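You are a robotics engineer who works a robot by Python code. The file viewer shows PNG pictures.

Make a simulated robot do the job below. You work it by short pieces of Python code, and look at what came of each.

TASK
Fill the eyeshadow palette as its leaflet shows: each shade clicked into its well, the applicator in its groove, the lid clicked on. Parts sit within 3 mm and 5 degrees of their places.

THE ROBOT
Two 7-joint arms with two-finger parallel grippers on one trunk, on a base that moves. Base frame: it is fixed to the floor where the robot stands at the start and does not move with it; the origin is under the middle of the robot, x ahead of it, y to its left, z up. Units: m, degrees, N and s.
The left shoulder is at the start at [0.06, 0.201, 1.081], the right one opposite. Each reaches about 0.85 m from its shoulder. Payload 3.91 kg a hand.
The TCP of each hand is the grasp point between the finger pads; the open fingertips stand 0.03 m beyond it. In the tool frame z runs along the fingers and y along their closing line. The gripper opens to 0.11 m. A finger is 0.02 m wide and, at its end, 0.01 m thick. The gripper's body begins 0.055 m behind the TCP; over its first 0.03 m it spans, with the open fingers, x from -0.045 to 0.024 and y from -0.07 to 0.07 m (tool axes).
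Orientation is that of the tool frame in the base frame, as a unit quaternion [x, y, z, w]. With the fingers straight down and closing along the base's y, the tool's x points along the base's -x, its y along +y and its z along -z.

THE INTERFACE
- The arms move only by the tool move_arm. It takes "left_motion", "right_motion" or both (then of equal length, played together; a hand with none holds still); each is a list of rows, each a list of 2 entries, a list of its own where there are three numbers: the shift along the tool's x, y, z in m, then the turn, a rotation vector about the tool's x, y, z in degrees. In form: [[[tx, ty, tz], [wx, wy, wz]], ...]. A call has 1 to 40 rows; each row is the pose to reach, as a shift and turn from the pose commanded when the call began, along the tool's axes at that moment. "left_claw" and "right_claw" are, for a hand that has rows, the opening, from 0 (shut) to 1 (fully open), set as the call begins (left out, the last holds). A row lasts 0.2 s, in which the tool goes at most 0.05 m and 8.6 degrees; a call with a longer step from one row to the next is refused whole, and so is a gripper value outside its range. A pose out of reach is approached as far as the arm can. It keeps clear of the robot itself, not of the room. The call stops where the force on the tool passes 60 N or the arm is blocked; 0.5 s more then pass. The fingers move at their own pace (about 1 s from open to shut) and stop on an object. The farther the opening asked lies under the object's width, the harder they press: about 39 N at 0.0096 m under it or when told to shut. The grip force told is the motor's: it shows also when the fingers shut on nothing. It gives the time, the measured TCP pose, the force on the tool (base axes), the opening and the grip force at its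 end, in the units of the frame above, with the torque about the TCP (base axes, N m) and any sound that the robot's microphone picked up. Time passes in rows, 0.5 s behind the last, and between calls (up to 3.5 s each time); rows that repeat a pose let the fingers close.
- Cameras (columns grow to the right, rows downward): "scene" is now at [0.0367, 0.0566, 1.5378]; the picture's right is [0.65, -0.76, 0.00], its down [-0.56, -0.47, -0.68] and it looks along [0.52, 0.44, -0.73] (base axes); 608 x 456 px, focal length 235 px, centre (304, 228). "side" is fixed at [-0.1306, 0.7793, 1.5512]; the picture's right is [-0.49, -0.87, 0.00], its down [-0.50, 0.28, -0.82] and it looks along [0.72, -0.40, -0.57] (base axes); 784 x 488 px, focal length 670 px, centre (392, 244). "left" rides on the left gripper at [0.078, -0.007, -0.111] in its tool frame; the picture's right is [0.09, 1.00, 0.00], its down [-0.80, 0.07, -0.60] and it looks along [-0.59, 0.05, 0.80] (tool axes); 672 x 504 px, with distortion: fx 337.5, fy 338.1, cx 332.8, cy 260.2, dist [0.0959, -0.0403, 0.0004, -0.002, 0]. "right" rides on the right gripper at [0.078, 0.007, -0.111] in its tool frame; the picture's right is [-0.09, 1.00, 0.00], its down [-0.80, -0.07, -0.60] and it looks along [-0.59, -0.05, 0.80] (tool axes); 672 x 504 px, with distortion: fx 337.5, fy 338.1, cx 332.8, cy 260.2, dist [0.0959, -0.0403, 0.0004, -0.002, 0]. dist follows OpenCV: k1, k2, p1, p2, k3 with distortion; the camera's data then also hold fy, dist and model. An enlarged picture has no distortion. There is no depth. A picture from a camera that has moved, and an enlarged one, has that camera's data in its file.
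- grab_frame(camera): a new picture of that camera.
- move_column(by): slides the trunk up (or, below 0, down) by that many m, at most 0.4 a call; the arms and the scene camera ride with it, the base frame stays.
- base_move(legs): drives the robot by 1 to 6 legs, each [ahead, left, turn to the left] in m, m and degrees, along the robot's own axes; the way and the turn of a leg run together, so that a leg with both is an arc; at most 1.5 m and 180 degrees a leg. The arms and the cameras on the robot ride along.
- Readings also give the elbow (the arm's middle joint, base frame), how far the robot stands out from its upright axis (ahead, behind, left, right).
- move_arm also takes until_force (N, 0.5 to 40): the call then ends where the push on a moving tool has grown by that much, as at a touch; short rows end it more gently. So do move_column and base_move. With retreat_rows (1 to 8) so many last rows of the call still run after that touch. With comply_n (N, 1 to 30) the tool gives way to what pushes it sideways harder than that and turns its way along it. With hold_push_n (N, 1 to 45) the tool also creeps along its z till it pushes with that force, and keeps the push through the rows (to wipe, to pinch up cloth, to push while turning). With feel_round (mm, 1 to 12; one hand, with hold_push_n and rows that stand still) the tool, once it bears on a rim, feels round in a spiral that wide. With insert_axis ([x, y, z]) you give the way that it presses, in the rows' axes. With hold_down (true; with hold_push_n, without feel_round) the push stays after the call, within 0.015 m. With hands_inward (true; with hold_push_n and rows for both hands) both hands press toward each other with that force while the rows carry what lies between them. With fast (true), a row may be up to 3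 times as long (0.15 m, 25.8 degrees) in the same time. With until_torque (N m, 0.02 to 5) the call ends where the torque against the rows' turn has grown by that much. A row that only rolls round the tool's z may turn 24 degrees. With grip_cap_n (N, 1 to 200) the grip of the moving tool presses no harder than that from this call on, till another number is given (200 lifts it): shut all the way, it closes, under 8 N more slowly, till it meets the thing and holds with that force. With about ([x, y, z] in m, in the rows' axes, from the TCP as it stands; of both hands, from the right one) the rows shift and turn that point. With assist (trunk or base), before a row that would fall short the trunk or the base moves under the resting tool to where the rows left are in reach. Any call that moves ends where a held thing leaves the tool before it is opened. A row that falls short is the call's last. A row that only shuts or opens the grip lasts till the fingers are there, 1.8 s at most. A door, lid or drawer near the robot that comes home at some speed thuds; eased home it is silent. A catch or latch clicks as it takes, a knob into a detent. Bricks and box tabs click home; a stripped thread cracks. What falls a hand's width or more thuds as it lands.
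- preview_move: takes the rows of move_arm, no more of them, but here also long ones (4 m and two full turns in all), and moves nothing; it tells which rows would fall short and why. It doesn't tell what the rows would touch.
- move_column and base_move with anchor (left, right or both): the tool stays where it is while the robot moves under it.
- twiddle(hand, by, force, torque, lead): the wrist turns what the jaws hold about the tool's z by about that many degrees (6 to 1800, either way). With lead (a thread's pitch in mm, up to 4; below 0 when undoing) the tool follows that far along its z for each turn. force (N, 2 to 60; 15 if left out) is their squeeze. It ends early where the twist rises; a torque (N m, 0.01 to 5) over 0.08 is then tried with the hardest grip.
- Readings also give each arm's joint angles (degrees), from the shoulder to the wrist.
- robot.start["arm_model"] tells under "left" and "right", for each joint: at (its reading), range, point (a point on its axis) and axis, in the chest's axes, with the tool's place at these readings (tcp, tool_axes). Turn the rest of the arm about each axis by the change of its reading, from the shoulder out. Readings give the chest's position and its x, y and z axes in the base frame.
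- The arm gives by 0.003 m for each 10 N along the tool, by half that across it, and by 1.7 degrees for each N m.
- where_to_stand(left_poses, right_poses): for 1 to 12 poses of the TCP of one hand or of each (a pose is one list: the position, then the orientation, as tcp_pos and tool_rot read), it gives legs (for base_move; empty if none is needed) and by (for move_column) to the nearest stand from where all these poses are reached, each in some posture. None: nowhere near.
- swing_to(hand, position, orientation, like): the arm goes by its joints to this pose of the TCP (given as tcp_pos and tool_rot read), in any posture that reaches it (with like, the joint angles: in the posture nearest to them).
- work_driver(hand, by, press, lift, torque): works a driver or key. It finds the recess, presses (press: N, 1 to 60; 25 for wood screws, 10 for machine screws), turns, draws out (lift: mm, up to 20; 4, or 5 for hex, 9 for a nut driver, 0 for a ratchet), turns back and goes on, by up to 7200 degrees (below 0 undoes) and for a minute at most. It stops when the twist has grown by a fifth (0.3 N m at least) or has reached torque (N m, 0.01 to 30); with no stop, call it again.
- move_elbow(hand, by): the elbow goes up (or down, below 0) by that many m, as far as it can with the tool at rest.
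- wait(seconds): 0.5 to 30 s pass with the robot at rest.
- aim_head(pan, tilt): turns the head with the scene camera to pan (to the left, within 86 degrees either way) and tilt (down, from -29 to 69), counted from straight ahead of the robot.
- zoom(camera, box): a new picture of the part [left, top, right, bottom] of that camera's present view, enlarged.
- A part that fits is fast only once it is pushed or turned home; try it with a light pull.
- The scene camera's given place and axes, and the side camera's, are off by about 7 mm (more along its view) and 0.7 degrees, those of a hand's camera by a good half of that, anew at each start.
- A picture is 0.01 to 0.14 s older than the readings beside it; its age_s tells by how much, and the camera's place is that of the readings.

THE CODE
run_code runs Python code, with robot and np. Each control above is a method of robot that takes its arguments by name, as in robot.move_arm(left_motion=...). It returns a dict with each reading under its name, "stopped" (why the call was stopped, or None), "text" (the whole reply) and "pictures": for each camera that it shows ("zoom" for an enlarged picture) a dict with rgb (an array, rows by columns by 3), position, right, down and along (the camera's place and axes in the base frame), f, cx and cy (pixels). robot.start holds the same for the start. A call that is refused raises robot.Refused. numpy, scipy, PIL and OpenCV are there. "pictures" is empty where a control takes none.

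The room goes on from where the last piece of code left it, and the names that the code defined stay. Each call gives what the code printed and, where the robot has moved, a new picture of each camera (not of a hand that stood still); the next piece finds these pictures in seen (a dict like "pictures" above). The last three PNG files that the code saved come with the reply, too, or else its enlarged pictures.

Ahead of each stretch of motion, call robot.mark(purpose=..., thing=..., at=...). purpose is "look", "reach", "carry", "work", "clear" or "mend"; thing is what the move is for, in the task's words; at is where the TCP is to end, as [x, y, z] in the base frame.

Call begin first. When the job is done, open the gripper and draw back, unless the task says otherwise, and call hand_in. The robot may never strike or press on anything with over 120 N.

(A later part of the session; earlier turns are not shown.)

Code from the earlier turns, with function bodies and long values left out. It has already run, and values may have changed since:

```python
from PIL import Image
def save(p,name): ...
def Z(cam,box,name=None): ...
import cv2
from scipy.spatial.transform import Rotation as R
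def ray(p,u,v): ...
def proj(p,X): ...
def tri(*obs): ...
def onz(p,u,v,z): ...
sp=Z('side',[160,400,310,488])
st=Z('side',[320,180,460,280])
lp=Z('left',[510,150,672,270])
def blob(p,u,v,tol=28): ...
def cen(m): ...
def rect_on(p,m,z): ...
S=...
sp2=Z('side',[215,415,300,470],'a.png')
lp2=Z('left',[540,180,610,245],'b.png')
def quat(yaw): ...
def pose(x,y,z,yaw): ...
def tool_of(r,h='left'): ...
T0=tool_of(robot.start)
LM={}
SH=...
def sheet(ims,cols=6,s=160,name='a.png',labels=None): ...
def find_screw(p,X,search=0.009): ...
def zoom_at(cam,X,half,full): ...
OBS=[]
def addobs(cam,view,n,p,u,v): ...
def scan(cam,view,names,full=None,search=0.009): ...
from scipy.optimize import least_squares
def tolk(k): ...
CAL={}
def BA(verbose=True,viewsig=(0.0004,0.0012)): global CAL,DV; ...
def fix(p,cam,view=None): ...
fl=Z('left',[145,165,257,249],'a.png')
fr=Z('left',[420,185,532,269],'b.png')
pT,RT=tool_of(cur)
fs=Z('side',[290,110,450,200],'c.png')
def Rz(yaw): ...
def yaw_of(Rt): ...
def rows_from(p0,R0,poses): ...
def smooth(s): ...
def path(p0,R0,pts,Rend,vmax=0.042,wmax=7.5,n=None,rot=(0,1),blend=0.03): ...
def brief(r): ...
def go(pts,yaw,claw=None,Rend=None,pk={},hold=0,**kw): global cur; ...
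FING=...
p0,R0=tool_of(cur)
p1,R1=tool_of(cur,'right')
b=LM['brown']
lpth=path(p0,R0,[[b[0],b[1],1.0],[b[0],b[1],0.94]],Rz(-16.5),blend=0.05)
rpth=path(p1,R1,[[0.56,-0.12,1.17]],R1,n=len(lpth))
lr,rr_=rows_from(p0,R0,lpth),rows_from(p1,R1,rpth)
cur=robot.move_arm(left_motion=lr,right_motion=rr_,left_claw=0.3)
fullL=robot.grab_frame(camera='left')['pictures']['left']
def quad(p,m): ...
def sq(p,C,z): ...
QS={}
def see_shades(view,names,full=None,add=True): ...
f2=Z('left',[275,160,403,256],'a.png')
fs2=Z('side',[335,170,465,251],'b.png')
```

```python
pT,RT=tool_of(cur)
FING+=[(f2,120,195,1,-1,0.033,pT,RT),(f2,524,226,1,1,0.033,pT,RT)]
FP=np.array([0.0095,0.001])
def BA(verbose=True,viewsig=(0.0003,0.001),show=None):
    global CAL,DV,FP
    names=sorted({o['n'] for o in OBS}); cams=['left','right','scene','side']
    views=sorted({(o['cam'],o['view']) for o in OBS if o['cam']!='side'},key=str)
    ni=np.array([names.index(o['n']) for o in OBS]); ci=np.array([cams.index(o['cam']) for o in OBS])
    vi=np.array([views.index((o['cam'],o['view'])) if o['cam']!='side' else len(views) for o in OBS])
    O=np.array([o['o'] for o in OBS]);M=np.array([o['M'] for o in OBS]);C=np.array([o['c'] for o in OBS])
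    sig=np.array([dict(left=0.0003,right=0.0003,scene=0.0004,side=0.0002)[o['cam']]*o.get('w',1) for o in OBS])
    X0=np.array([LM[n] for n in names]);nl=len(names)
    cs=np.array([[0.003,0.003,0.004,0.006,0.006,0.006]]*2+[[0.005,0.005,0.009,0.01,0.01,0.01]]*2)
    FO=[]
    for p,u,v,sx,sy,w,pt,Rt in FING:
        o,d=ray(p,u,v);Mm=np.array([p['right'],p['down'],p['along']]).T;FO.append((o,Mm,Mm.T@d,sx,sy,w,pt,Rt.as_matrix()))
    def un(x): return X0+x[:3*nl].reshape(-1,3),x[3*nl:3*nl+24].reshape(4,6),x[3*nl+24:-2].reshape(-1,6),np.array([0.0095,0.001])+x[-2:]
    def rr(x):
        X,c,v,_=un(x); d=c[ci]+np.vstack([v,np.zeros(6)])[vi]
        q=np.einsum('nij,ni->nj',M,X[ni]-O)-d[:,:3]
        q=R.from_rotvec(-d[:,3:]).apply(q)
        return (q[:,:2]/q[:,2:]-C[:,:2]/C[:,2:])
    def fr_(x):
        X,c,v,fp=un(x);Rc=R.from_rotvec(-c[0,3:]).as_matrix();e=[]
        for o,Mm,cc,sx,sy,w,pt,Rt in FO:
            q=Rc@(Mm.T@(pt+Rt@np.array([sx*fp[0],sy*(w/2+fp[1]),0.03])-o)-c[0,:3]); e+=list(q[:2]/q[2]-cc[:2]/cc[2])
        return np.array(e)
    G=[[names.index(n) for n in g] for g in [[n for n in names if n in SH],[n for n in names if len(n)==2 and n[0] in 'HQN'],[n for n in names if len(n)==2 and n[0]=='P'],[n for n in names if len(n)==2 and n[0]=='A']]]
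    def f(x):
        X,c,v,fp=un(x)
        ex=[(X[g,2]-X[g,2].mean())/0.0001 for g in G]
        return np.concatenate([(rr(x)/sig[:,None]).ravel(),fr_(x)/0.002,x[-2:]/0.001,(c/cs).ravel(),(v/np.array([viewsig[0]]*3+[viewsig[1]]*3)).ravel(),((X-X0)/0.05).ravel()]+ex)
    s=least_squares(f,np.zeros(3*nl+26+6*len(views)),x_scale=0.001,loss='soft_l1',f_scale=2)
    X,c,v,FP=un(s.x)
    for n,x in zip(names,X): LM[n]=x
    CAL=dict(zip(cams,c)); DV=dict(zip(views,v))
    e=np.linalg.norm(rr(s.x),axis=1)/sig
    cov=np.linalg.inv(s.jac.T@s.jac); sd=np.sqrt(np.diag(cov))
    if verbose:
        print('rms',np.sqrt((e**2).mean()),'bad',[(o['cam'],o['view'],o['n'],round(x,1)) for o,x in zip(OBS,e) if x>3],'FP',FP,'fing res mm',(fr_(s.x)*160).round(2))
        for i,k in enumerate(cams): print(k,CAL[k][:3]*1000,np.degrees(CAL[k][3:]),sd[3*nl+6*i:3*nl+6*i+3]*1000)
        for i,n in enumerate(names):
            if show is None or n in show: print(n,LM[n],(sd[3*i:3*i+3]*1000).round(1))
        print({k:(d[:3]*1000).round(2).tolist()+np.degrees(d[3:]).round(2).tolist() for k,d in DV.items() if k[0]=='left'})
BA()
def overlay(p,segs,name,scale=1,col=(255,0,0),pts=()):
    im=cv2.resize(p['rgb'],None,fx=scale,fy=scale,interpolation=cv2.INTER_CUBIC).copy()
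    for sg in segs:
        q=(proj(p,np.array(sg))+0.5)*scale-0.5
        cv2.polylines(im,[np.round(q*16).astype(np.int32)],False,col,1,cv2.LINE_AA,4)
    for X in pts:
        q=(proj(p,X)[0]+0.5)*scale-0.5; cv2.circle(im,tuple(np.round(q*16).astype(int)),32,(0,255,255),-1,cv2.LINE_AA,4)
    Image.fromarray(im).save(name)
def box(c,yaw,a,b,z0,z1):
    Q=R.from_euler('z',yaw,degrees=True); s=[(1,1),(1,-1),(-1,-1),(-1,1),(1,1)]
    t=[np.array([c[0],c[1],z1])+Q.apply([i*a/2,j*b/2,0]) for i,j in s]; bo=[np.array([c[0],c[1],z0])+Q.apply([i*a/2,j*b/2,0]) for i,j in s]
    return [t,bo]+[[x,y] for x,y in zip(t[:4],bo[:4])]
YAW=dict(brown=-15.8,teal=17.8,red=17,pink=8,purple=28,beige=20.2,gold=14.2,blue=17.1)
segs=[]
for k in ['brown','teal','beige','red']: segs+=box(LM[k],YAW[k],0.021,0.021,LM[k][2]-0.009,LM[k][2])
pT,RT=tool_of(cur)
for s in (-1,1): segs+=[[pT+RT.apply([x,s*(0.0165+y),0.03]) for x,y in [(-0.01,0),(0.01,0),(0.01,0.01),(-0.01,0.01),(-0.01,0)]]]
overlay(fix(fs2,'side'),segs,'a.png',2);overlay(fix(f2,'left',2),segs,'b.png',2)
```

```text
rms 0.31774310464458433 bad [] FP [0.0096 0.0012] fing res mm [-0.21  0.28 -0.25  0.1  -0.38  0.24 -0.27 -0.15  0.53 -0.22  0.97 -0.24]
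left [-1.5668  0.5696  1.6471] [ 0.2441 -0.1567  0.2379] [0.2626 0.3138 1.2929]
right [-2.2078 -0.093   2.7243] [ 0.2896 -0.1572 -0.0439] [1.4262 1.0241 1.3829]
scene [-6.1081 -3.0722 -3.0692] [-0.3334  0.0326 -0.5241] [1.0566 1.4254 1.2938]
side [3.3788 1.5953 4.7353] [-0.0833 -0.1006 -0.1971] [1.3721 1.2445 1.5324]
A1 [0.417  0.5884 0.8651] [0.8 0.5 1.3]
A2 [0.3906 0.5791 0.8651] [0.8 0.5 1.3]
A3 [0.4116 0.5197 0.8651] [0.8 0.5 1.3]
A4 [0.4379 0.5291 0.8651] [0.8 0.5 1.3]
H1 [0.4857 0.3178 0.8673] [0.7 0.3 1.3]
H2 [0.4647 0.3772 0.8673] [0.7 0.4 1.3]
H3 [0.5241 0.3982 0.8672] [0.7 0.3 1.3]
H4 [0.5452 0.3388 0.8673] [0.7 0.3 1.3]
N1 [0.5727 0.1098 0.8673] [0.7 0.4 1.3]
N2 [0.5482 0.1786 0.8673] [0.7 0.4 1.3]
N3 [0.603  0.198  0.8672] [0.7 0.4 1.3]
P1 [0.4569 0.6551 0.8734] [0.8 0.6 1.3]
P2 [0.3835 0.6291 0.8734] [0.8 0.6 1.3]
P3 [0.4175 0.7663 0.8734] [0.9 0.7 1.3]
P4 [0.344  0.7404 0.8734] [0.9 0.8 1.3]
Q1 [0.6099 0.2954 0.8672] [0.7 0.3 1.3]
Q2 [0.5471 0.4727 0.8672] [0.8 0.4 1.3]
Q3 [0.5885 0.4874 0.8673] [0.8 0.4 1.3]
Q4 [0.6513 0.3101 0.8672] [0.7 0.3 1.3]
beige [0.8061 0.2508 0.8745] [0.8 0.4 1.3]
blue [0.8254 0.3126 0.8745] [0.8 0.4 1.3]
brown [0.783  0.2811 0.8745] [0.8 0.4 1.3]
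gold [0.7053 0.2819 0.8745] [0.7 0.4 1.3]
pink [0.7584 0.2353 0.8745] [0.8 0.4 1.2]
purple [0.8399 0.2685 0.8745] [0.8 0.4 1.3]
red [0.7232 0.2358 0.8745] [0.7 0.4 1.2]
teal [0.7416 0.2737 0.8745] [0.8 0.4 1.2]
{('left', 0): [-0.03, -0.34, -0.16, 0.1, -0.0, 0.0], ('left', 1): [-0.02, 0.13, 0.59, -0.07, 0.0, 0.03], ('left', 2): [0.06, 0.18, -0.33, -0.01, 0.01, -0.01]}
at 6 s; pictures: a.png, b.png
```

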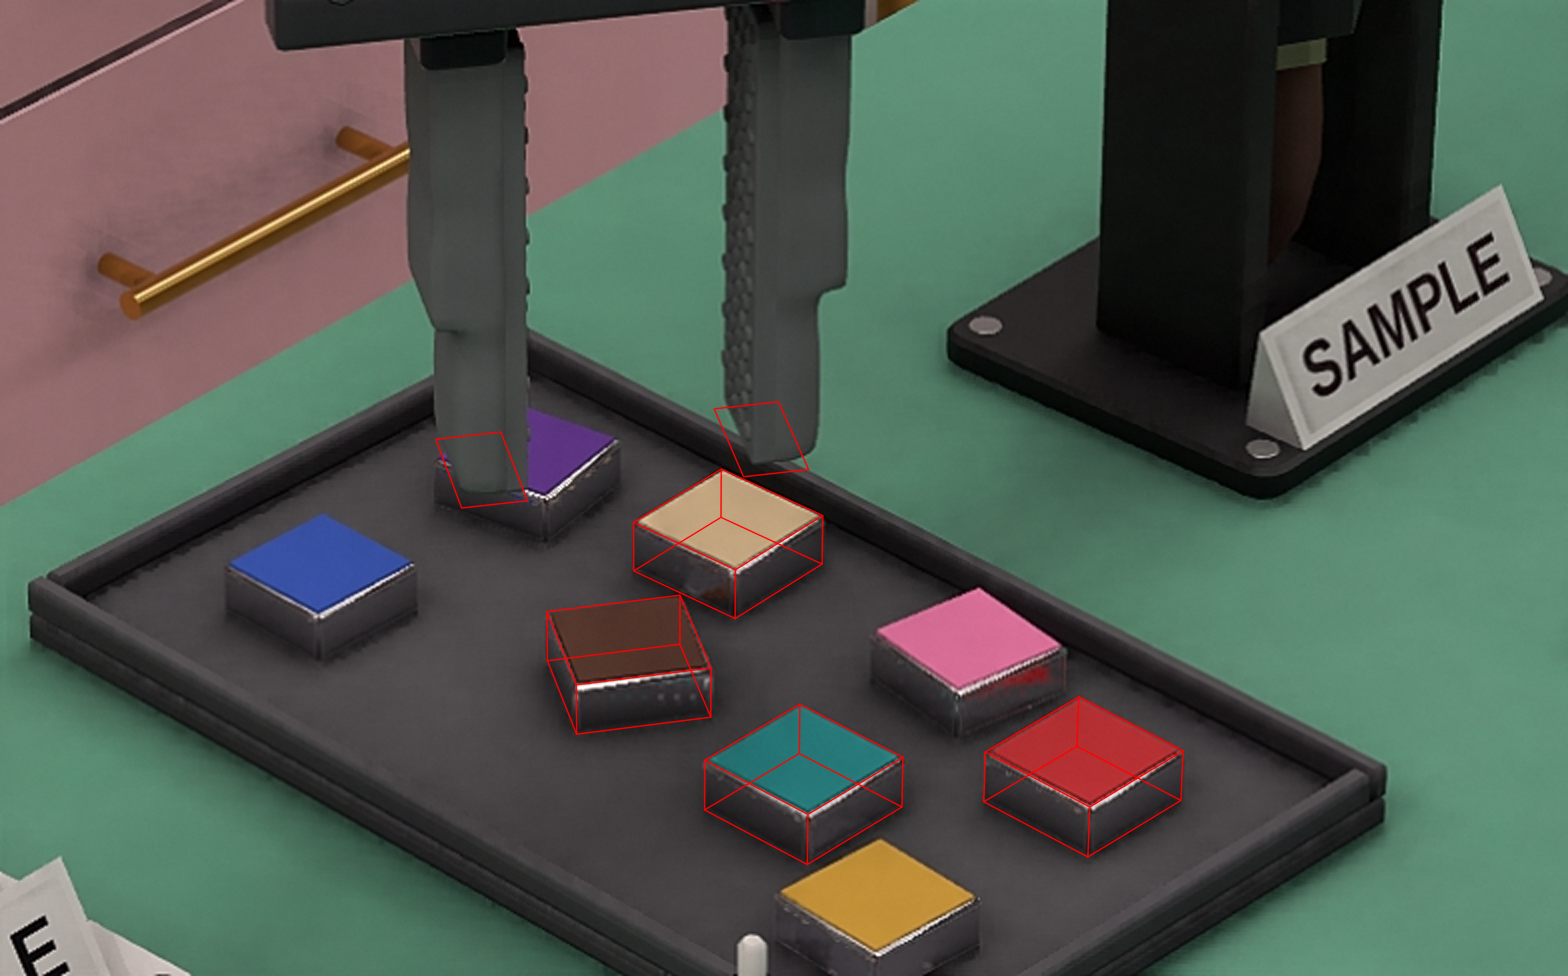

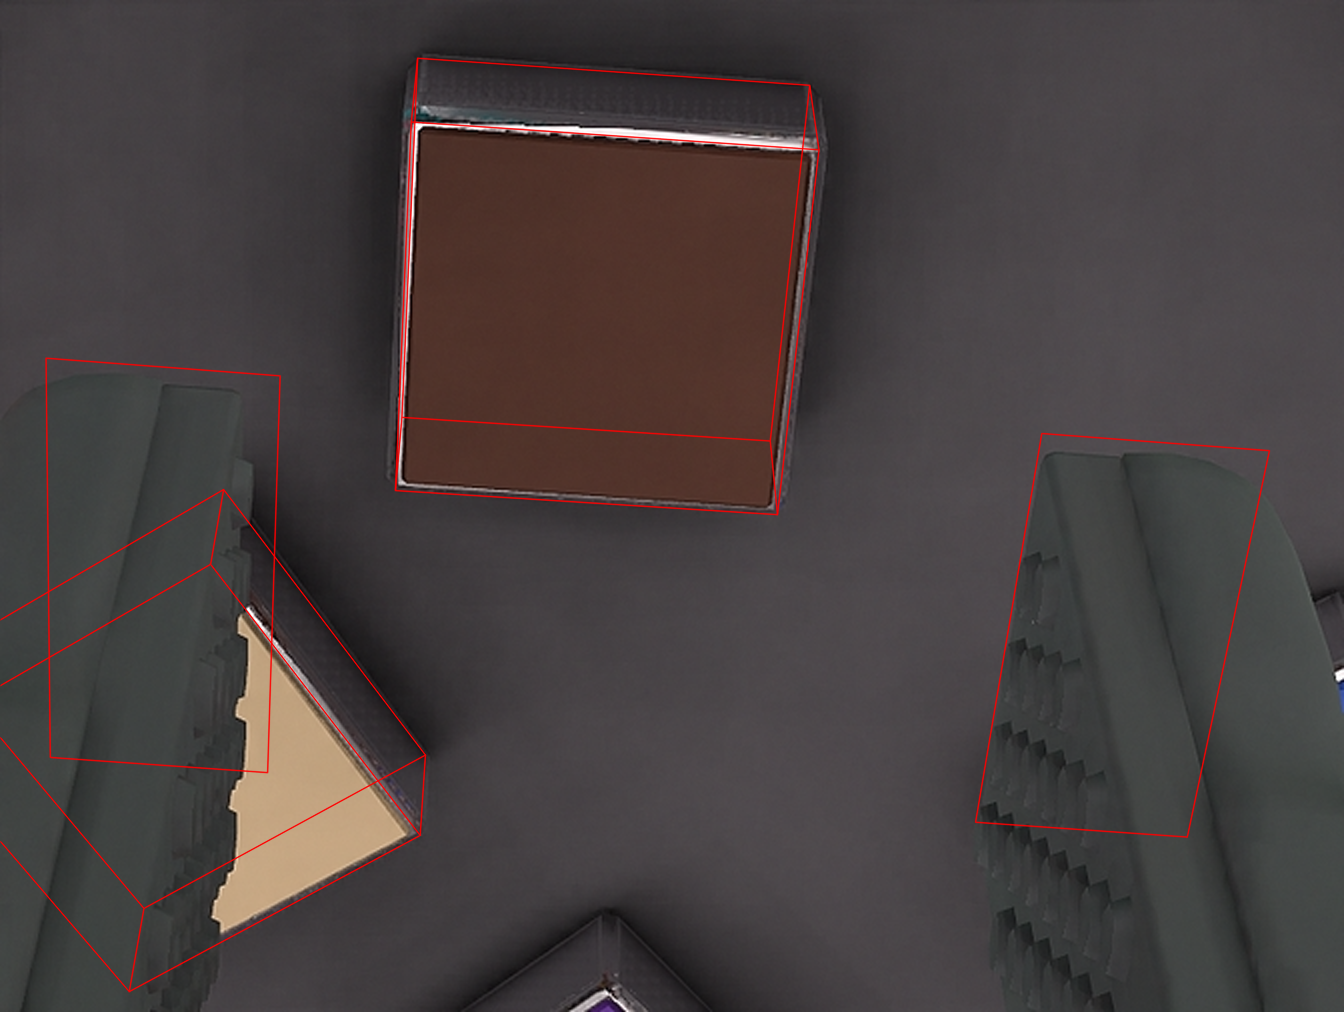

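```python
import inspect
FING2=[(fs,663,277,1,-1,0.1101,*FING[0][6:]),(fs,268,382,1,1,0.1101,*FING[0][6:]),(fs2,375,231,1,-1,0.033,pT,RT),(fs2,263.5,244,1,1,0.033,pT,RT)]
def BA(verbose=True,viewsig=(0.0003,0.001),show=None):
    global CAL,DV,FP
    names=sorted({o['n'] for o in OBS}); cams=['left','right','scene','side']
    views=sorted({(o['cam'],o['view']) for o in OBS if o['cam']!='side'},key=str)
    ni=np.array([names.index(o['n']) for o in OBS]); ci=np.array([cams.index(o['cam']) for o in OBS])
    vi=np.array([views.index((o['cam'],o['view'])) if o['cam']!='side' else len(views) for o in OBS])
    O=np.array([o['o'] for o in OBS]);M=np.array([o['M'] for o in OBS]);C=np.array([o['c'] for o in OBS])
    sig=np.array([dict(left=0.0003,right=0.0003,scene=0.0004,side=0.0002)[o['cam']]*o.get('w',1) for o in OBS])
    X0=np.array([LM[n] for n in names]);nl=len(names)
    cs=np.array([[0.003,0.003,0.004,0.006,0.006,0.006]]*2+[[0.005,0.005,0.009,0.01,0.01,0.01]]*2)
    FO=[]
    for ic,FF in ((0,FING),(3,FING2)):
      for p,u,v,sx,sy,w,pt,Rt in FF:
        o,d=ray(p,u,v);Mm=np.array([p['right'],p['down'],p['along']]).T;FO.append((ic,o,Mm,Mm.T@d,sx,sy,w,pt,Rt.as_matrix()))
    def un(x): return X0+x[:3*nl].reshape(-1,3),x[3*nl:3*nl+24].reshape(4,6),x[3*nl+24:-3].reshape(-1,6),np.array([0.0095,0.001,0.0297])+x[-3:]
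    def rr(x):
        X,c,v,_=un(x); d=c[ci]+np.vstack([v,np.zeros(6)])[vi]
        q=np.einsum('nij,ni->nj',M,X[ni]-O)-d[:,:3]
        q=R.from_rotvec(-d[:,3:]).apply(q)
        return (q[:,:2]/q[:,2:]-C[:,:2]/C[:,2:])
    def fr_(x):
        X,c,v,fp=un(x);Rc=R.from_rotvec(-c[:,3:]).as_matrix();e=[]
        for ic,o,Mm,cc,sx,sy,w,pt,Rt in FO:
            q=Rc[ic]@(Mm.T@(pt+Rt@np.array([sx*fp[0],sy*(w/2+fp[1]),fp[2]])-o)-c[ic,:3]); e+=list((q[:2]/q[2]-cc[:2]/cc[2])*q[2])
        return np.array(e)
    G=[[names.index(n) for n in g] for g in [[n for n in names if n in SH],[n for n in names if len(n)==2 and n[0] in 'HQN'],[n for n in names if len(n)==2 and n[0]=='P'],[n for n in names if len(n)==2 and n[0]=='A']]]
    def f(x):
        X,c,v,fp=un(x)
        ex=[(X[g,2]-X[g,2].mean())/0.0001 for g in G]
        return np.concatenate([(rr(x)/sig[:,None]).ravel(),fr_(x)/0.0005,x[-3:]/[0.001,0.001,0.0004],(c/cs).ravel(),(v/np.array([viewsig[0]]*3+[viewsig[1]]*3)).ravel(),((X-X0)/0.05).ravel()]+ex)
    s=least_squares(f,np.zeros(3*nl+27+6*len(views)),x_scale=0.001,loss='soft_l1',f_scale=2)
    X,c,v,FP=un(s.x)
    for n,x in zip(names,X): LM[n]=x
    CAL=dict(zip(cams,c)); DV=dict(zip(views,v))
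    e=np.linalg.norm(rr(s.x),axis=1)/sig
    cov=np.linalg.inv(s.jac.T@s.jac); sd=np.sqrt(np.diag(cov))
    if verbose:
        print('rms',np.sqrt((e**2).mean()),'bad',[(o['cam'],o['view'],o['n'],round(x,1)) for o,x in zip(OBS,e) if x>3],'FP',FP,'fing res mm',(fr_(s.x)*1000).round(2))
        for i,k in enumerate(cams): print(k,CAL[k][:3]*1000,np.degrees(CAL[k][3:]),sd[3*nl+6*i:3*nl+6*i+3]*1000)
        for i,n in enumerate(names):
            if show is None or n in show: print(n,LM[n],(sd[3*i:3*i+3]*1000).round(1))
        print({k:(d[:3]*1000).round(2).tolist()+np.degrees(d[3:]).round(2).tolist() for k,d in DV.items() if k[0]=='left'})
BA(show=['brown','P1','P2','P3','P4','H1'])
def plate():
    P=np.array([LM['P%d'%i] for i in (1,2,3,4)]); c=P.mean(0)
    v=(P[2]-P[0]+P[3]-P[1]); u=(P[0]-P[1]+P[2]-P[3])
    a=(2*(np.arctan2(v[1],v[0])-np.pi/2)+np.arctan2(u[1],u[0]))/3
    return c,np.degrees(a)
PC,PY=plate(); print(PC,PY)
def Pw(a,b,z=0): return PC+R.from_euler('z',PY,degrees=True).apply([a,b,z])
def Pl(X): return R.from_euler('z',-PY,degrees=True).apply(np.array(X)-PC)
A=fix(sp2,'side');B=fix(lp2,'left',0)
for nm,a,b in [('cross',(203,407),(429,279)),('T near groove',(345,298),(277,312)),('corner far right',(305,139),(181,451)),('corner near right',(542,341),(210,201)),('gold near right',(575,357),(187,182)),('T far groove',(240,200),(251,432))]:
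    X,e=tri((A,*a),(B,*b)); print(nm,Pl(X)*1000,e)
def rectify(p,z,a0,a1,b0,b1,s=8000,W=Pw):
    aa=np.arange(a1,a0,-1/s); bb=np.arange(b1,b0,-1/s)
    Bm,Am=np.meshgrid(bb,aa); o=W(0,0,z); ea=W(1,0,z)-o; eb=W(0,1,z)-o
    X=o+Am.reshape(-1,1)*ea+Bm.reshape(-1,1)*eb
    q=proj(p,X).astype(np.float32).reshape(len(aa),len(bb),2)
    return cv2.remap(p['rgb'],q[...,0],q[...,1],cv2.INTER_CUBIC)
def ticks(im,a1,b1,s,step=0.005):
    im=im.copy()
    for k in range(-40,41):
        x=int(round((b1-k*step)*s)); y=int(round((a1-k*step)*s))
        if 0<=x<im.shape[1]: cv2.line(im,(x,0),(x,10),(255,255,0)); cv2.putText(im,str(round(k*step*1000)),(x-10,22),0,0.35,(255,255,0))
        if 0<=y<im.shape[0]: cv2.line(im,(0,y),(10,y),(255,255,0)); cv2.putText(im,str(round(k*step*1000)),(12,y+4),0,0.35,(255,255,0))
    return im
sp3=Z('side',[175,407,305,488])
ims=[ticks(rectify(p,0.008,-0.035,0.035,-0.055,0.055),0.035,0.055,8000) for p in (fix(sp3,'side'),fix(lp,'left',0))]
Image.fromarray(np.vstack(ims)).save('a.png')
```

```text
rms 0.33925769792725197 bad [] FP [0.0095 0.0008 0.0297] fing res mm [-0.39  0.33 -0.45  0.14 -0.37  0.28 -0.27 -0.14  0.68 -0.13  0.59 -0.21 -0.18 -0.18  0.34 -0.47  0.05  0.56 -0.45  0.42]
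left [-1.5576  0.6274  2.8516] [ 0.2728 -0.1312  0.2631] [0.2917 0.3819 0.708 ]
right [-2.1598 -0.2777  4.0583] [ 0.3001 -0.1405 -0.0198] [1.4197 1.0316 0.8832]
scene [-5.4692 -2.6225 -2.0165] [-0.3216  0.0077 -0.498 ] [1.0369 1.3944 0.9284]
side [3.0527 1.1492 5.1888] [-0.1414 -0.1097 -0.1926] [0.9703 0.9074 1.2769]
H1 [0.4863 0.318  0.8661] [0.5 0.3 0.7]
P1 [0.4576 0.6554 0.8724] [0.6 0.5 0.7]
P2 [0.3841 0.6294 0.8724] [0.6 0.5 0.7]
P3 [0.4182 0.7668 0.8724] [0.7 0.7 0.7]
P4 [0.3446 0.7408 0.8724] [0.7 0.7 0.7]
brown [0.7837 0.2813 0.8732] [0.5 0.3 0.7]
{('left', 0): [-0.07, -0.35, -0.21, 0.1, -0.01, -0.0], ('left', 1): [-0.03, 0.17, 0.62, -0.07, -0.0, 0.02], ('left', 2): [0.21, 0.05, -0.23, -0.0, 0.03, -0.0]}
[0.4011 0.6981 0.8724] 19.488489790189753
cross [-0.4672 -6.8905  8.9552] [0.0003, 0.0003]
T near groove [ -0.0744 -30.9857   8.5372] [0.0001, 0.0001]
corner far right [ 25.3344 -44.2308   9.03  ] [0.0001, 0.0001]
corner near right [-25.3783 -44.3904   8.1936] [0.0002, 0.0002]
gold near right [-28.4928 -46.9951   5.3109] [0.0001, 0.0001]
T far groove [ 24.7475 -32.11     7.9834] [0.0002, 0.0002]
at 6 s; pictures: a.png
```

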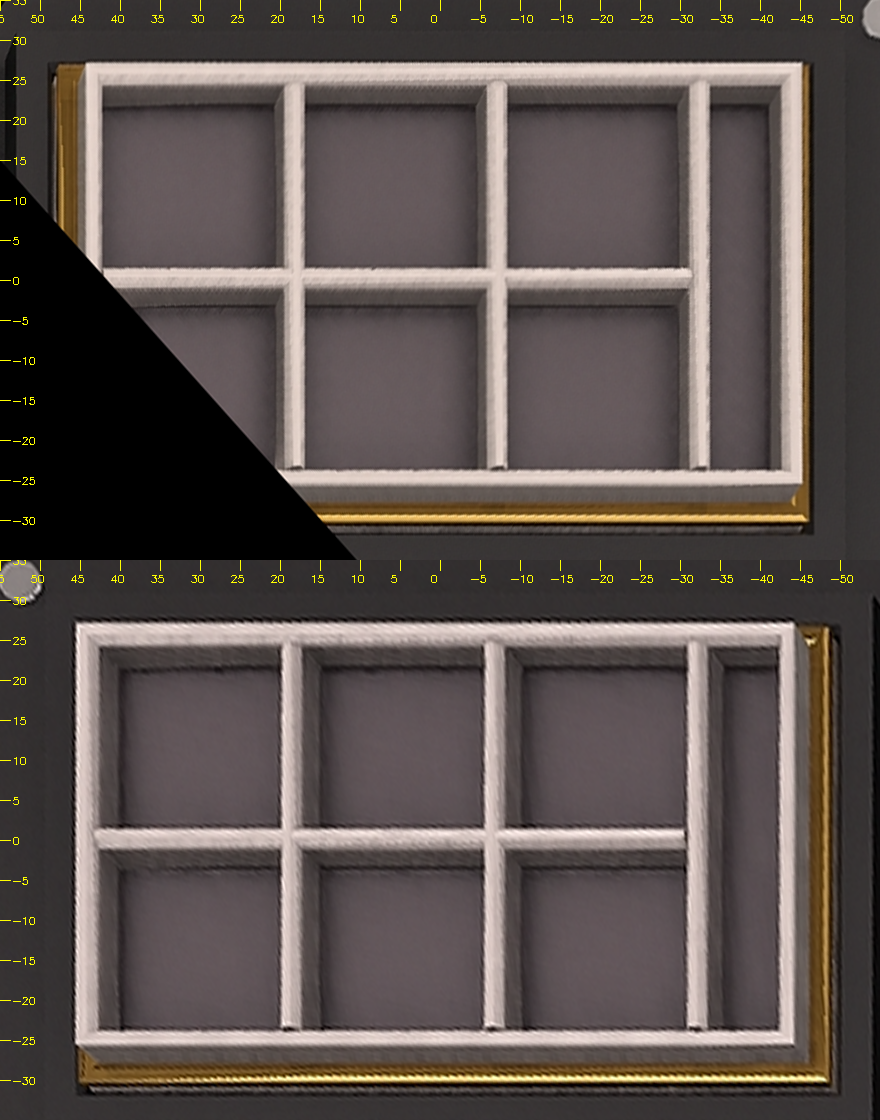

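```python
b=LM['brown']
go([[b[0],b[1],b[2]+0.03-0.004]],-15.8,pk=dict(vmax=0.015))
g0=Z('left',[275,160,403,256],'a.png'); gs=Z('side',[335,170,465,251],'b.png')
p,Q=tool_of(cur); print(Q.inv().apply(b-p)*1000)
see_shades(3,['brown','teal','pink'],add=False)
```

```text
t 7.2 stopped None tcp [0.783  0.281  0.8994] yaw -15.63 lean [-0.27 -0.31] F [0.3, -0.5, 0.8] M [0.01, 0.0, -0.02] w 0.033 g 0.0
    ["left joints allow a turn about the tool's z of: [190.0, -220.0]"]
[-0.6759  0.628  26.1539]
brown (array([0.7885, 0.2797, 0.8732]), array([18.86, 23.33, 35.31, 21.18]), np.float64(-11.72))
teal (array([0.7434, 0.2726, 0.8732]), array([20.29, 20.21, 20.06, 20.25]), np.float64(17.94))
pink (array([0.7603, 0.2337, 0.8732]), array([20.13, 19.99, 20.12, 20.08]), np.float64(8.03))
at 7 s; pictures: scene, left, side, a.png, b.png
```

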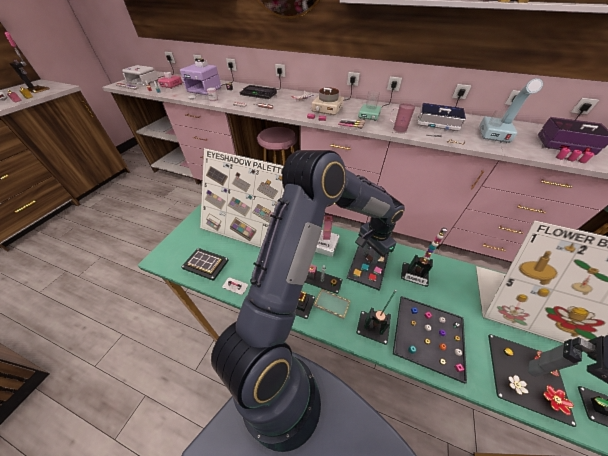

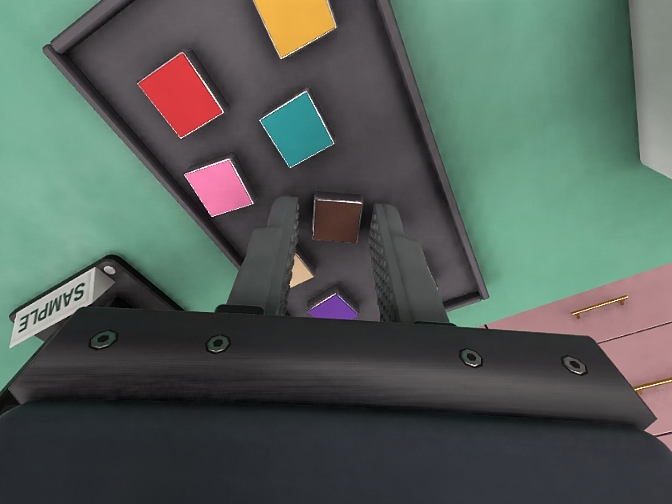

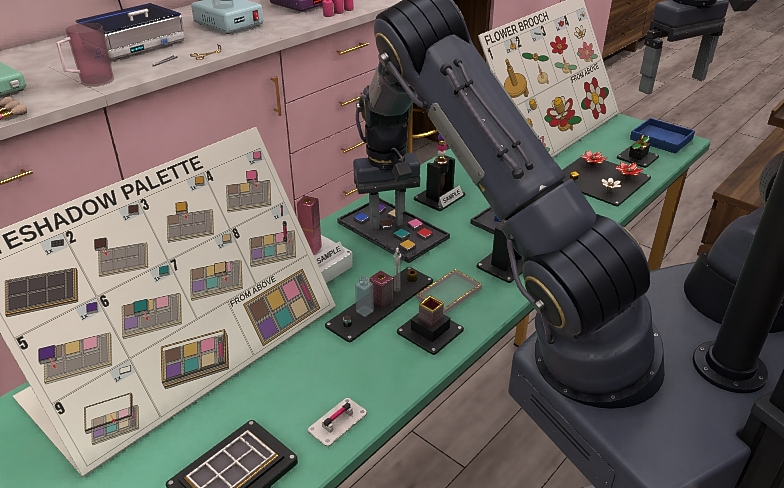

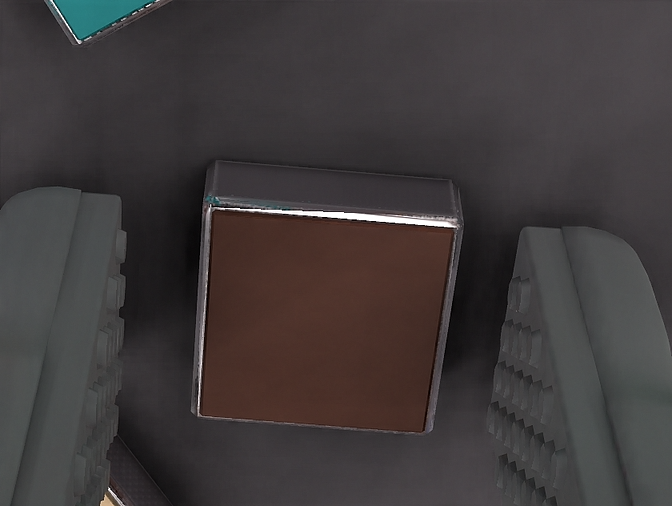

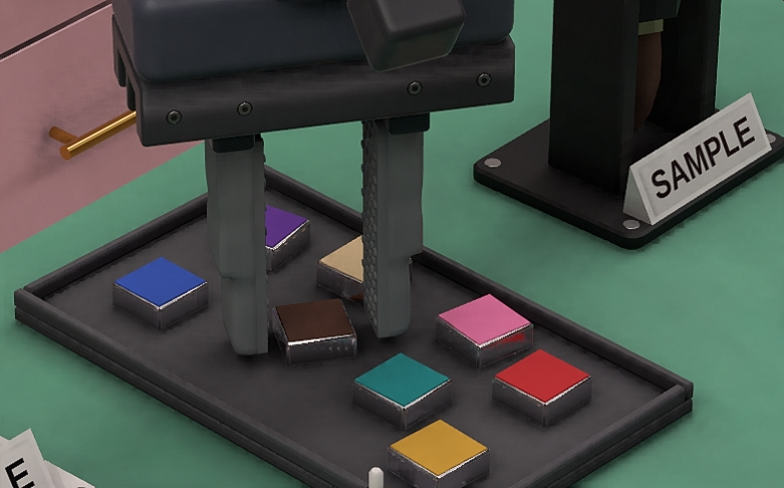

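```python
def blob(p,u,v,tol=28):
    im=cv2.GaussianBlur(p['rgb'],(3,3),0).astype(float)
    c=im[int(v)-3:int(v)+4,int(u)-3:int(u)+4].reshape(-1,3).mean(0)
    # colour direction away from grey: tolerant of shading
    ch=im-im.mean(2,keepdims=True); c0=c-c.mean(); n=np.linalg.norm(c0)
    a=ch@c0/n; off=np.linalg.norm(ch-a[...,None]*c0/n,axis=2)
    m=((a>0.5*n)&(off<0.35*n+3)).astype(np.uint8)
    m=cv2.morphologyEx(m,cv2.MORPH_OPEN,np.ones((3,3),np.uint8))
    n,l=cv2.connectedComponents(m,connectivity=4)
    return (l==l[int(v),int(u)]).astype(np.uint8)
see_shades(3,['brown','teal','pink','red'])
pT,RT=tool_of(cur)
FING2+=[(gs,379,338,1,-1,0.033,pT,RT),(gs,267,352,1,1,0.033,pT,RT)]
BA(show=['brown','P1','teal'],viewsig=(0.0005,0.002))
print(cur['left_tool_rot'],cur['left_tcp_pos'])
M=np.array([g0['right'],g0['down'],g0['along']]).T
for p,(pt,Rt) in ((lp,T0),(fl,FING[0][6:]),(f2,FING[4][6:]),(g0,(pT,RT))):
    M=np.array([p['right'],p['down'],p['along']]).T
    print(Rt.inv().apply(p['position']-pt),np.degrees(R.from_matrix(Rt.as_matrix().T@M).as_rotvec()))
```

```text
brown (array([0.7851, 0.2801, 0.8732]), array([20.25, 20.53, 20.27, 20.53]), np.float64(-15.95))
teal (array([0.7434, 0.2726, 0.8732]), array([20.38, 20.38, 20.34, 20.41]), np.float64(17.67))
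pink (array([0.7603, 0.2338, 0.8732]), array([20.35, 20.31, 20.39, 20.38]), np.float64(7.86))
red (array([0.7248, 0.2344, 0.8732]), array([20.36, 20.39, 20.41, 20.43]), np.float64(16.95))
rms 0.31667897179255655 bad [] FP [0.0094 0.0008 0.0296] fing res mm [-0.54  0.4  -0.6   0.16 -0.27  0.34 -0.16 -0.12  0.62 -0.07  0.6  -0.14 -0.18 -0.3   0.38 -0.59  0.02  0.53 -0.48  0.39 -0.18  0.18  0.26  0.42]
left [-1.4932  0.4624  3.1723] [ 0.2406 -0.1459  0.2677] [0.3528 0.4226 0.7228]
right [-2.3906 -0.4804  4.2354] [ 0.2359 -0.1368 -0.0009] [1.48   1.1156 1.001 ]
scene [-5.5053 -2.356  -2.0966] [-0.3054  0.0321 -0.4899] [1.2075 1.4703 1.1003]
side [2.8584 1.4826 5.0063] [-0.1262 -0.1003 -0.1758] [1.028  0.9614 1.4639]
P1 [0.458  0.6555 0.8719] [0.7 0.6 0.7]
brown [0.7841 0.281  0.8729] [0.6 0.4 0.6]
teal [0.7427 0.2736 0.8729] [0.6 0.3 0.6]
{('left', 0): [-0.1, -0.43, -0.34, 0.11, -0.02, 0.0], ('left', 1): [-0.14, 0.24, 0.58, -0.07, -0.01, 0.03], ('left', 2): [0.07, 0.35, -0.33, -0.01, 0.02, -0.02], ('left', 3): [0.57, -0.93, 0.3, 0.08, 0.07, 0.04]}
[0.136, 0.991, -0.003, -0.002] [0.783, 0.281, 0.8994]
[ 0.0786 -0.0069 -0.1112] [-29.5061 -26.9428  81.8462]
[ 0.0794 -0.0057 -0.1107] [-29.2995 -26.869   81.8134]
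[ 0.0789 -0.0068 -0.111 ] [-29.365  -26.8318  81.9113]
[ 0.0776 -0.0067 -0.1116] [-29.4359 -27.1358  81.9819]
at 7 s; pictures: 131_zoom.png, 132_zoom.png, 133_zoom.png
```

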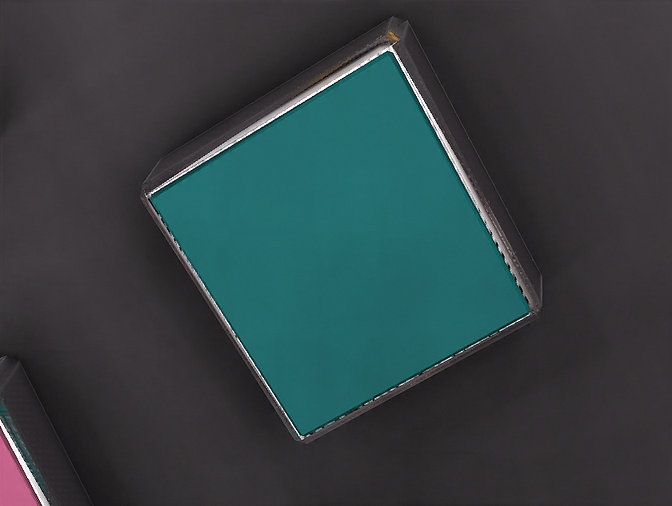

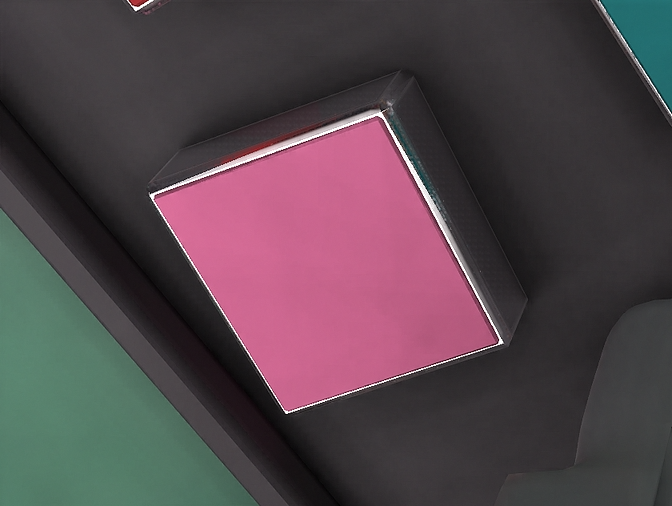

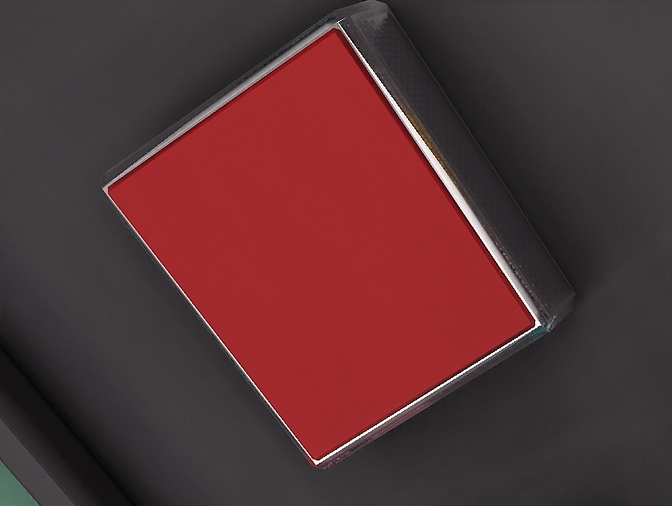

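```python
def Mof(p): return np.array([p['right'],p['down'],p['along']]).T
VW={0:(lp,T0),1:(fl,FING[0][6:]),2:(f2,FING[4][6:]),3:(g0,(pT,RT))}
FL=[(fl,377,150,1,-1,0.1101),(fl,409,378,-1,-1,0.1101),(fr,243,147,1,1,0.1101),(fr,171,362,-1,1,0.1101),(f2,120,195,1,-1,0.033),(f2,524,226,1,1,0.033)]
FS=[(fs,663,277,1,-1,0.1101,1),(fs,268,382,1,1,0.1101,1),(fs2,375,231,1,-1,0.033,2),(fs2,263.5,244,1,1,0.033,2),(gs,379,338,1,-1,0.033,3),(gs,267,352,1,1,0.033,3)]
def mount0():
    t=np.mean([Rt.inv().apply(p['position']-pt) for p,(pt,Rt) in VW.values()],0)
    Q=R.from_matrix([Rt.as_matrix().T@Mof(p) for p,(pt,Rt) in VW.values()]).mean()
    return t,Q
def prior_tool(p,T):
    t,Q=mount0(); R2=R.from_matrix(Mof(p))*Q.inv(); p2=p['position']-R2.apply(t)
    return (0.6*T[0]+0.4*p2),R.concatenate([T[1],R2]).mean([0.6,0.4])
def BA(verbose=True,show=None):
    global CAL,DV,FP,MT,TV
    names=sorted({o['n'] for o in OBS}); cams=['left','right','scene','side']
    views=sorted({(o['cam'],o['view']) for o in OBS if o['cam'] in('right','scene')},key=str)
    lv=sorted({o['view'] for o in OBS if o['cam']=='left'}|{f[-1] for f in FS})
    pr=[prior_tool(*VW[v]) for v in lv]; pp=np.array([a for a,b in pr]); pR=R.concatenate([b for a,b in pr])
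    t0,Q0=mount0()
    OO=[o for o in OBS if o['cam']!='left']; OL=[o for o in OBS if o['cam']=='left']
    ni=np.array([names.index(o['n']) for o in OO]); ci=np.array([cams.index(o['cam']) for o in OO])
    vi=np.array([views.index((o['cam'],o['view'])) if o['cam']!='side' else len(views) for o in OO])
    O=np.array([o['o'] for o in OO]);M=np.array([o['M'] for o in OO]);C=np.array([o['c'] for o in OO])
    sig=np.array([dict(right=0.0003,scene=0.0004,side=0.0002)[o['cam']]*o.get('w',1) for o in OO])
    nL=np.array([names.index(o['n']) for o in OL]); vL=np.array([lv.index(o['view']) for o in OL]); CL=np.array([o['c'] for o in OL])
    sL=np.array([0.0003*(2.5 if o['n'] in SH else 1) for o in OL])
    X0=np.array([LM[n] for n in names]);nl=len(names); nv=len(views)
    cs=np.array([[0.003,0.003,0.004,0.006,0.006,0.006]]*2+[[0.005,0.005,0.009,0.01,0.01,0.01]]*2)
    def nr(p,u,v): d=Mof(p).T@ray(p,u,v)[1]; return d[:2]/d[2]
    fL=[(nr(*f[:3]),)+f[3:] for f in FL]; fS=[(nr(*f[:3]),)+f[3:] for f in FS]; Ms=Mof(sp); os_=sp['position']
    def un(x):
        k=3*nl; c=x[k:k+24].reshape(4,6); v=x[k+24:k+24+6*nv].reshape(-1,6); w=x[k+24+6*nv:-3].reshape(-1,6)
        return X0+x[:k].reshape(-1,3),c,v,w,np.array([0.0095,0.001,0.0297])+x[-3:]
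    G=[[names.index(n) for n in g] for g in [[n for n in names if n in SH],[n for n in names if len(n)==2 and n[0] in 'HQN'],[n for n in names if len(n)==2 and n[0]=='P'],[n for n in names if len(n)==2 and n[0]=='A']]]
    def parts(x):
        X,c,v,w,fp=un(x); d=c[ci]+np.vstack([v,np.zeros(6)])[vi]
        q=R.from_rotvec(-d[:,3:]).apply(np.einsum('nij,ni->nj',M,X[ni]-O)-d[:,:3])
        e1=(q[:,:2]/q[:,2:]-C[:,:2]/C[:,2:])/sig[:,None]
        t=t0+Q0.apply(c[0,:3]); Q=Q0*R.from_rotvec(c[0,3:]); tp=pp+w[:,:3]; tR=R.from_rotvec(w[:,3:])*pR
        q=Q.inv().apply(tR[vL].inv().apply(X[nL]-tp[vL])-t)
        e2=(q[:,:2]/q[:,2:]-CL[:,:2]/CL[:,2:])/sL[:,None]
        e3=[];Qm=Q.as_matrix();tRm=tR.as_matrix();Rs=R.from_rotvec(-c[3,3:]).as_matrix()
        for cc,sx,sy,ww in fL:
            q=Qm.T@(np.array([sx*fp[0],sy*(ww/2+fp[1]),fp[2]])-t); e3+=list((q[:2]/q[2]-cc)*q[2]/0.0002)
        for cc,sx,sy,ww,vv in fS:
            j=lv.index(vv); q=Rs@(Ms.T@(tp[j]+tRm[j]@np.array([sx*fp[0],sy*(ww/2+fp[1]),fp[2]])-os_)-c[3,:3]); e3+=list((q[:2]/q[2]-cc)*q[2]/0.0004)
        return e1,e2,np.array(e3),(t,Q,tp,tR)
    def f(x):
        X,c,v,w,fp=un(x); e1,e2,e3,_=parts(x)
        return np.concatenate([e1.ravel(),e2.ravel(),e3,x[-3:]/[0.001,0.001,0.0004],(c/cs).ravel(),(v/np.array([0.0006]*3+[0.002]*3)).ravel(),(w/np.array([0.0004]*3+[0.0015]*3)).ravel(),((X-X0)/0.05).ravel()]+[(X[g,2]-X[g,2].mean())/0.0001 for g in G])
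    s=least_squares(f,np.zeros(3*nl+27+6*nv+6*len(lv)),x_scale=0.001,loss='soft_l1',f_scale=2)
    X,c,v,w,FP=un(s.x); e1,e2,e3,(t,Q,tp,tR)=parts(s.x)
    for n,x in zip(names,X): LM[n]=x
    CAL=dict(zip(cams,c)); DV=dict(zip(views,v)); MT=(t,Q); TV={k:(tp[i],tR[i]) for i,k in enumerate(lv)}
    sd=np.sqrt(np.diag(np.linalg.inv(s.jac.T@s.jac)))
    if verbose:
        print('rms',e1.std().round(2),e2.std().round(2),'bad',[(o['cam'],o['view'],o['n']) for o,x in zip(OO+OL,np.vstack([e1,e2])) if np.linalg.norm(x)>3],'FP',FP,'fing',e3.round(1))
        print('mount',t*1000,np.degrees(c[0,3:]),sd[3*nl:3*nl+3]*1000)
        for i,n in enumerate(names):
            if show is None or n in show: print(n,LM[n],(sd[3*i:3*i+3]*1000).round(1))
        for i,k in enumerate(lv): print('view',k,'true-read mm',((tp[i]-VW[k][1][0])*1000).round(2),np.degrees((tR[i]*VW[k][1][1].inv()).as_rotvec()).round(2))
def camL(p,T):
    q=dict(p); q['position']=T[0]+T[1].apply(MT[0]); q['right'],q['down'],q['along']=(T[1]*MT[1]).as_matrix().T; return q
BA(show=['brown','P1','P2','teal'])
print('brown in tool',TV[3][1].inv().apply(LM['brown']-TV[3][0])*1000)
def grip(c,n=1,**kw):
    global cur
    cur=robot.move_arm(left_motion=[[[0,0,0],[0,0,0]]]*n,left_claw=c,**kw); brief(cur)
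grip(0.016/0.11)
g1=Z('left',[275,160,403,256],'a.png'); gs1=Z('side',[335,170,465,251],'b.png')
```

```text
rms 0.21 0.17 bad [] FP [0.0097 0.0008 0.0296] fing [-0.3  0.1 -0.2  0.9  0.1 -0.4 -0.  -0.9  0.   0.2 -0.1  0.1 -0.9  0.4  0.3 -0.5  0.9  0.7 -0.6  0.4 -0.8 -0.5  0.1  0. ]
mount [  77.3772   -7.3777 -108.8298] [ 0.2219 -0.1284  0.1858] [0.2327 0.3411 0.4833]
P1 [0.4571 0.6555 0.8723] [0.5 0.5 0.7]
P2 [0.3836 0.6295 0.8723] [0.5 0.5 0.7]
brown [0.7832 0.2816 0.8736] [0.4 0.3 0.6]
teal [0.7418 0.2741 0.8736] [0.3 0.3 0.6]
view 0 true-read mm [-0.22 -0.38  0.11] [ 0.02  0.02 -0.02]
view 1 true-read mm [-0.18  0.5  -0.69] [0.01 0.01 0.02]
view 2 true-read mm [-0.27 -0.1   0.5 ] [0.02 0.05 0.01]
view 3 true-read mm [ 0.62 -0.1   0.19] [-0.02 -0.06 -0.09]
brown in tool [ 0.5289  0.7233 26.0262]
t 7.7 stopped None tcp [0.7825 0.281  0.8996] yaw -15.63 lean [-0.4  -0.41] F [0.0, -0.9, 0.6] M [-0.01, 0.0, 0.01] w 0.0211 g 19.9
    ["left joints allow a turn about the tool's z of: [190.0, -220.0]"]
at 8 s; pictures: scene, left, side, a.png, b.png
```

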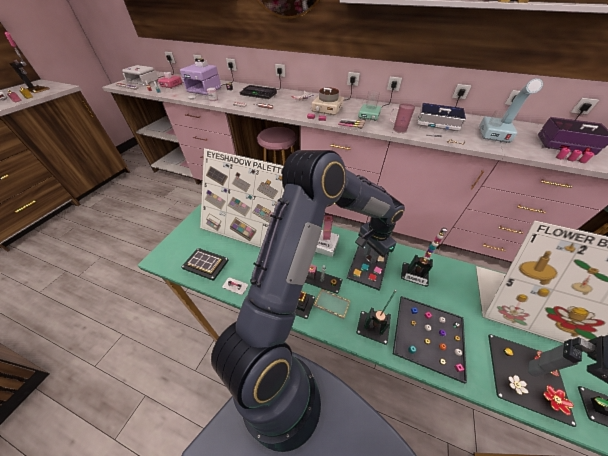

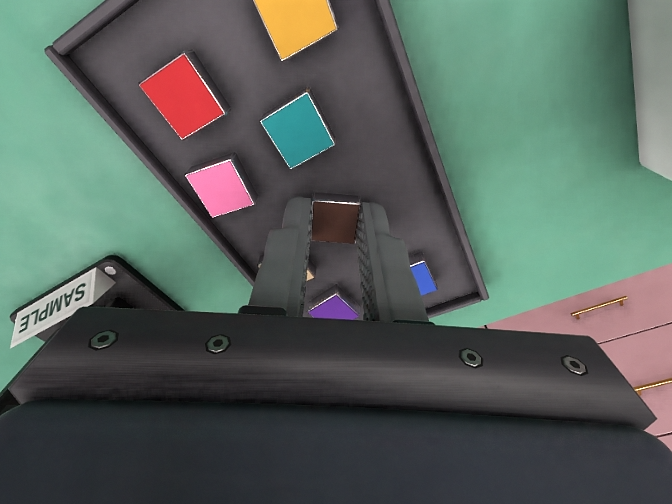

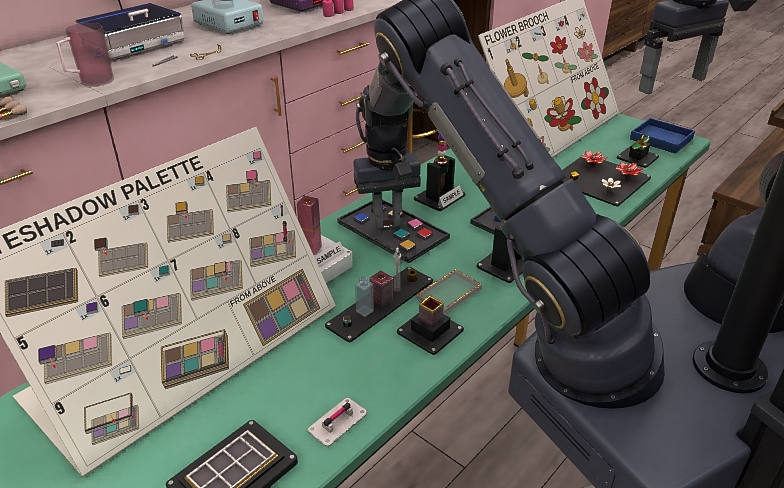

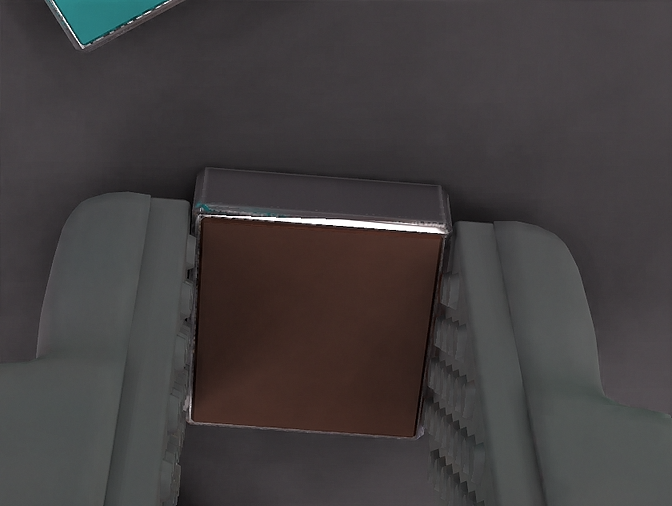

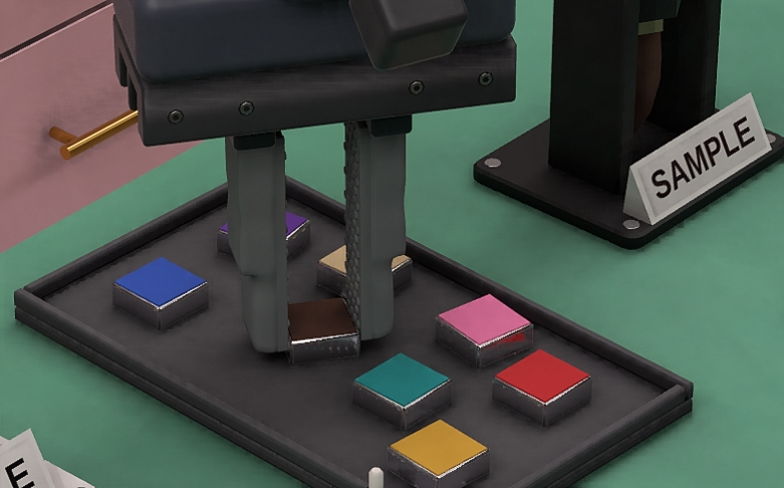

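```python
PC,PY=plate()
WELL=dict(brown=(0.01265,0.03105),gold=(0.01265,0.00575),pink=(0.01265,-0.01955),purple=(-0.01265,0.03105),teal=(-0.01265,0.00575),beige=(-0.01265,-0.01955))
w=Pw(*WELL['brown']); print(w,PC,PY)
p0,R0=tool_of(cur)
pts=[[p0[0],p0[1],0.985],[0.61,0.34,1.03],[w[0],w[1],1.0],[w[0],w[1],0.922]]
ps=path(p0,R0,pts,Rz(PY),blend=0.07,rot=(0.08,0.9)); print(len(ps),robot.preview_move(left_motion=rows_from(p0,R0,ps))['text'])
robot.mark(purpose='carry',thing='brown shade',at=[float(w[0]),float(w[1]),0.9125])
go(pts,PY,pk=dict(blend=0.07,rot=(0.08,0.9)))
h1=Z('left',[275,160,403,256],'a.png'); hs1=Z('side',[165,407,295,488],'b.png')
```

```text
[0.4022 0.7316 0.8723] [0.4006 0.6981 0.8723] 19.528189412514475
21 every row is in reach
t 12.9 stopped None tcp [0.4051 0.7333 0.9236] yaw 19.34 lean [ 0.15 -0.21] F [-0.5, 0.6, -0.2] M [0.03, 0.02, -0.02] w 0.021 g 19.9
    ["left joints allow a turn about the tool's z of: [120.0, -270.0]"]
at 13 s; pictures: scene, left, side, a.png, b.png
```

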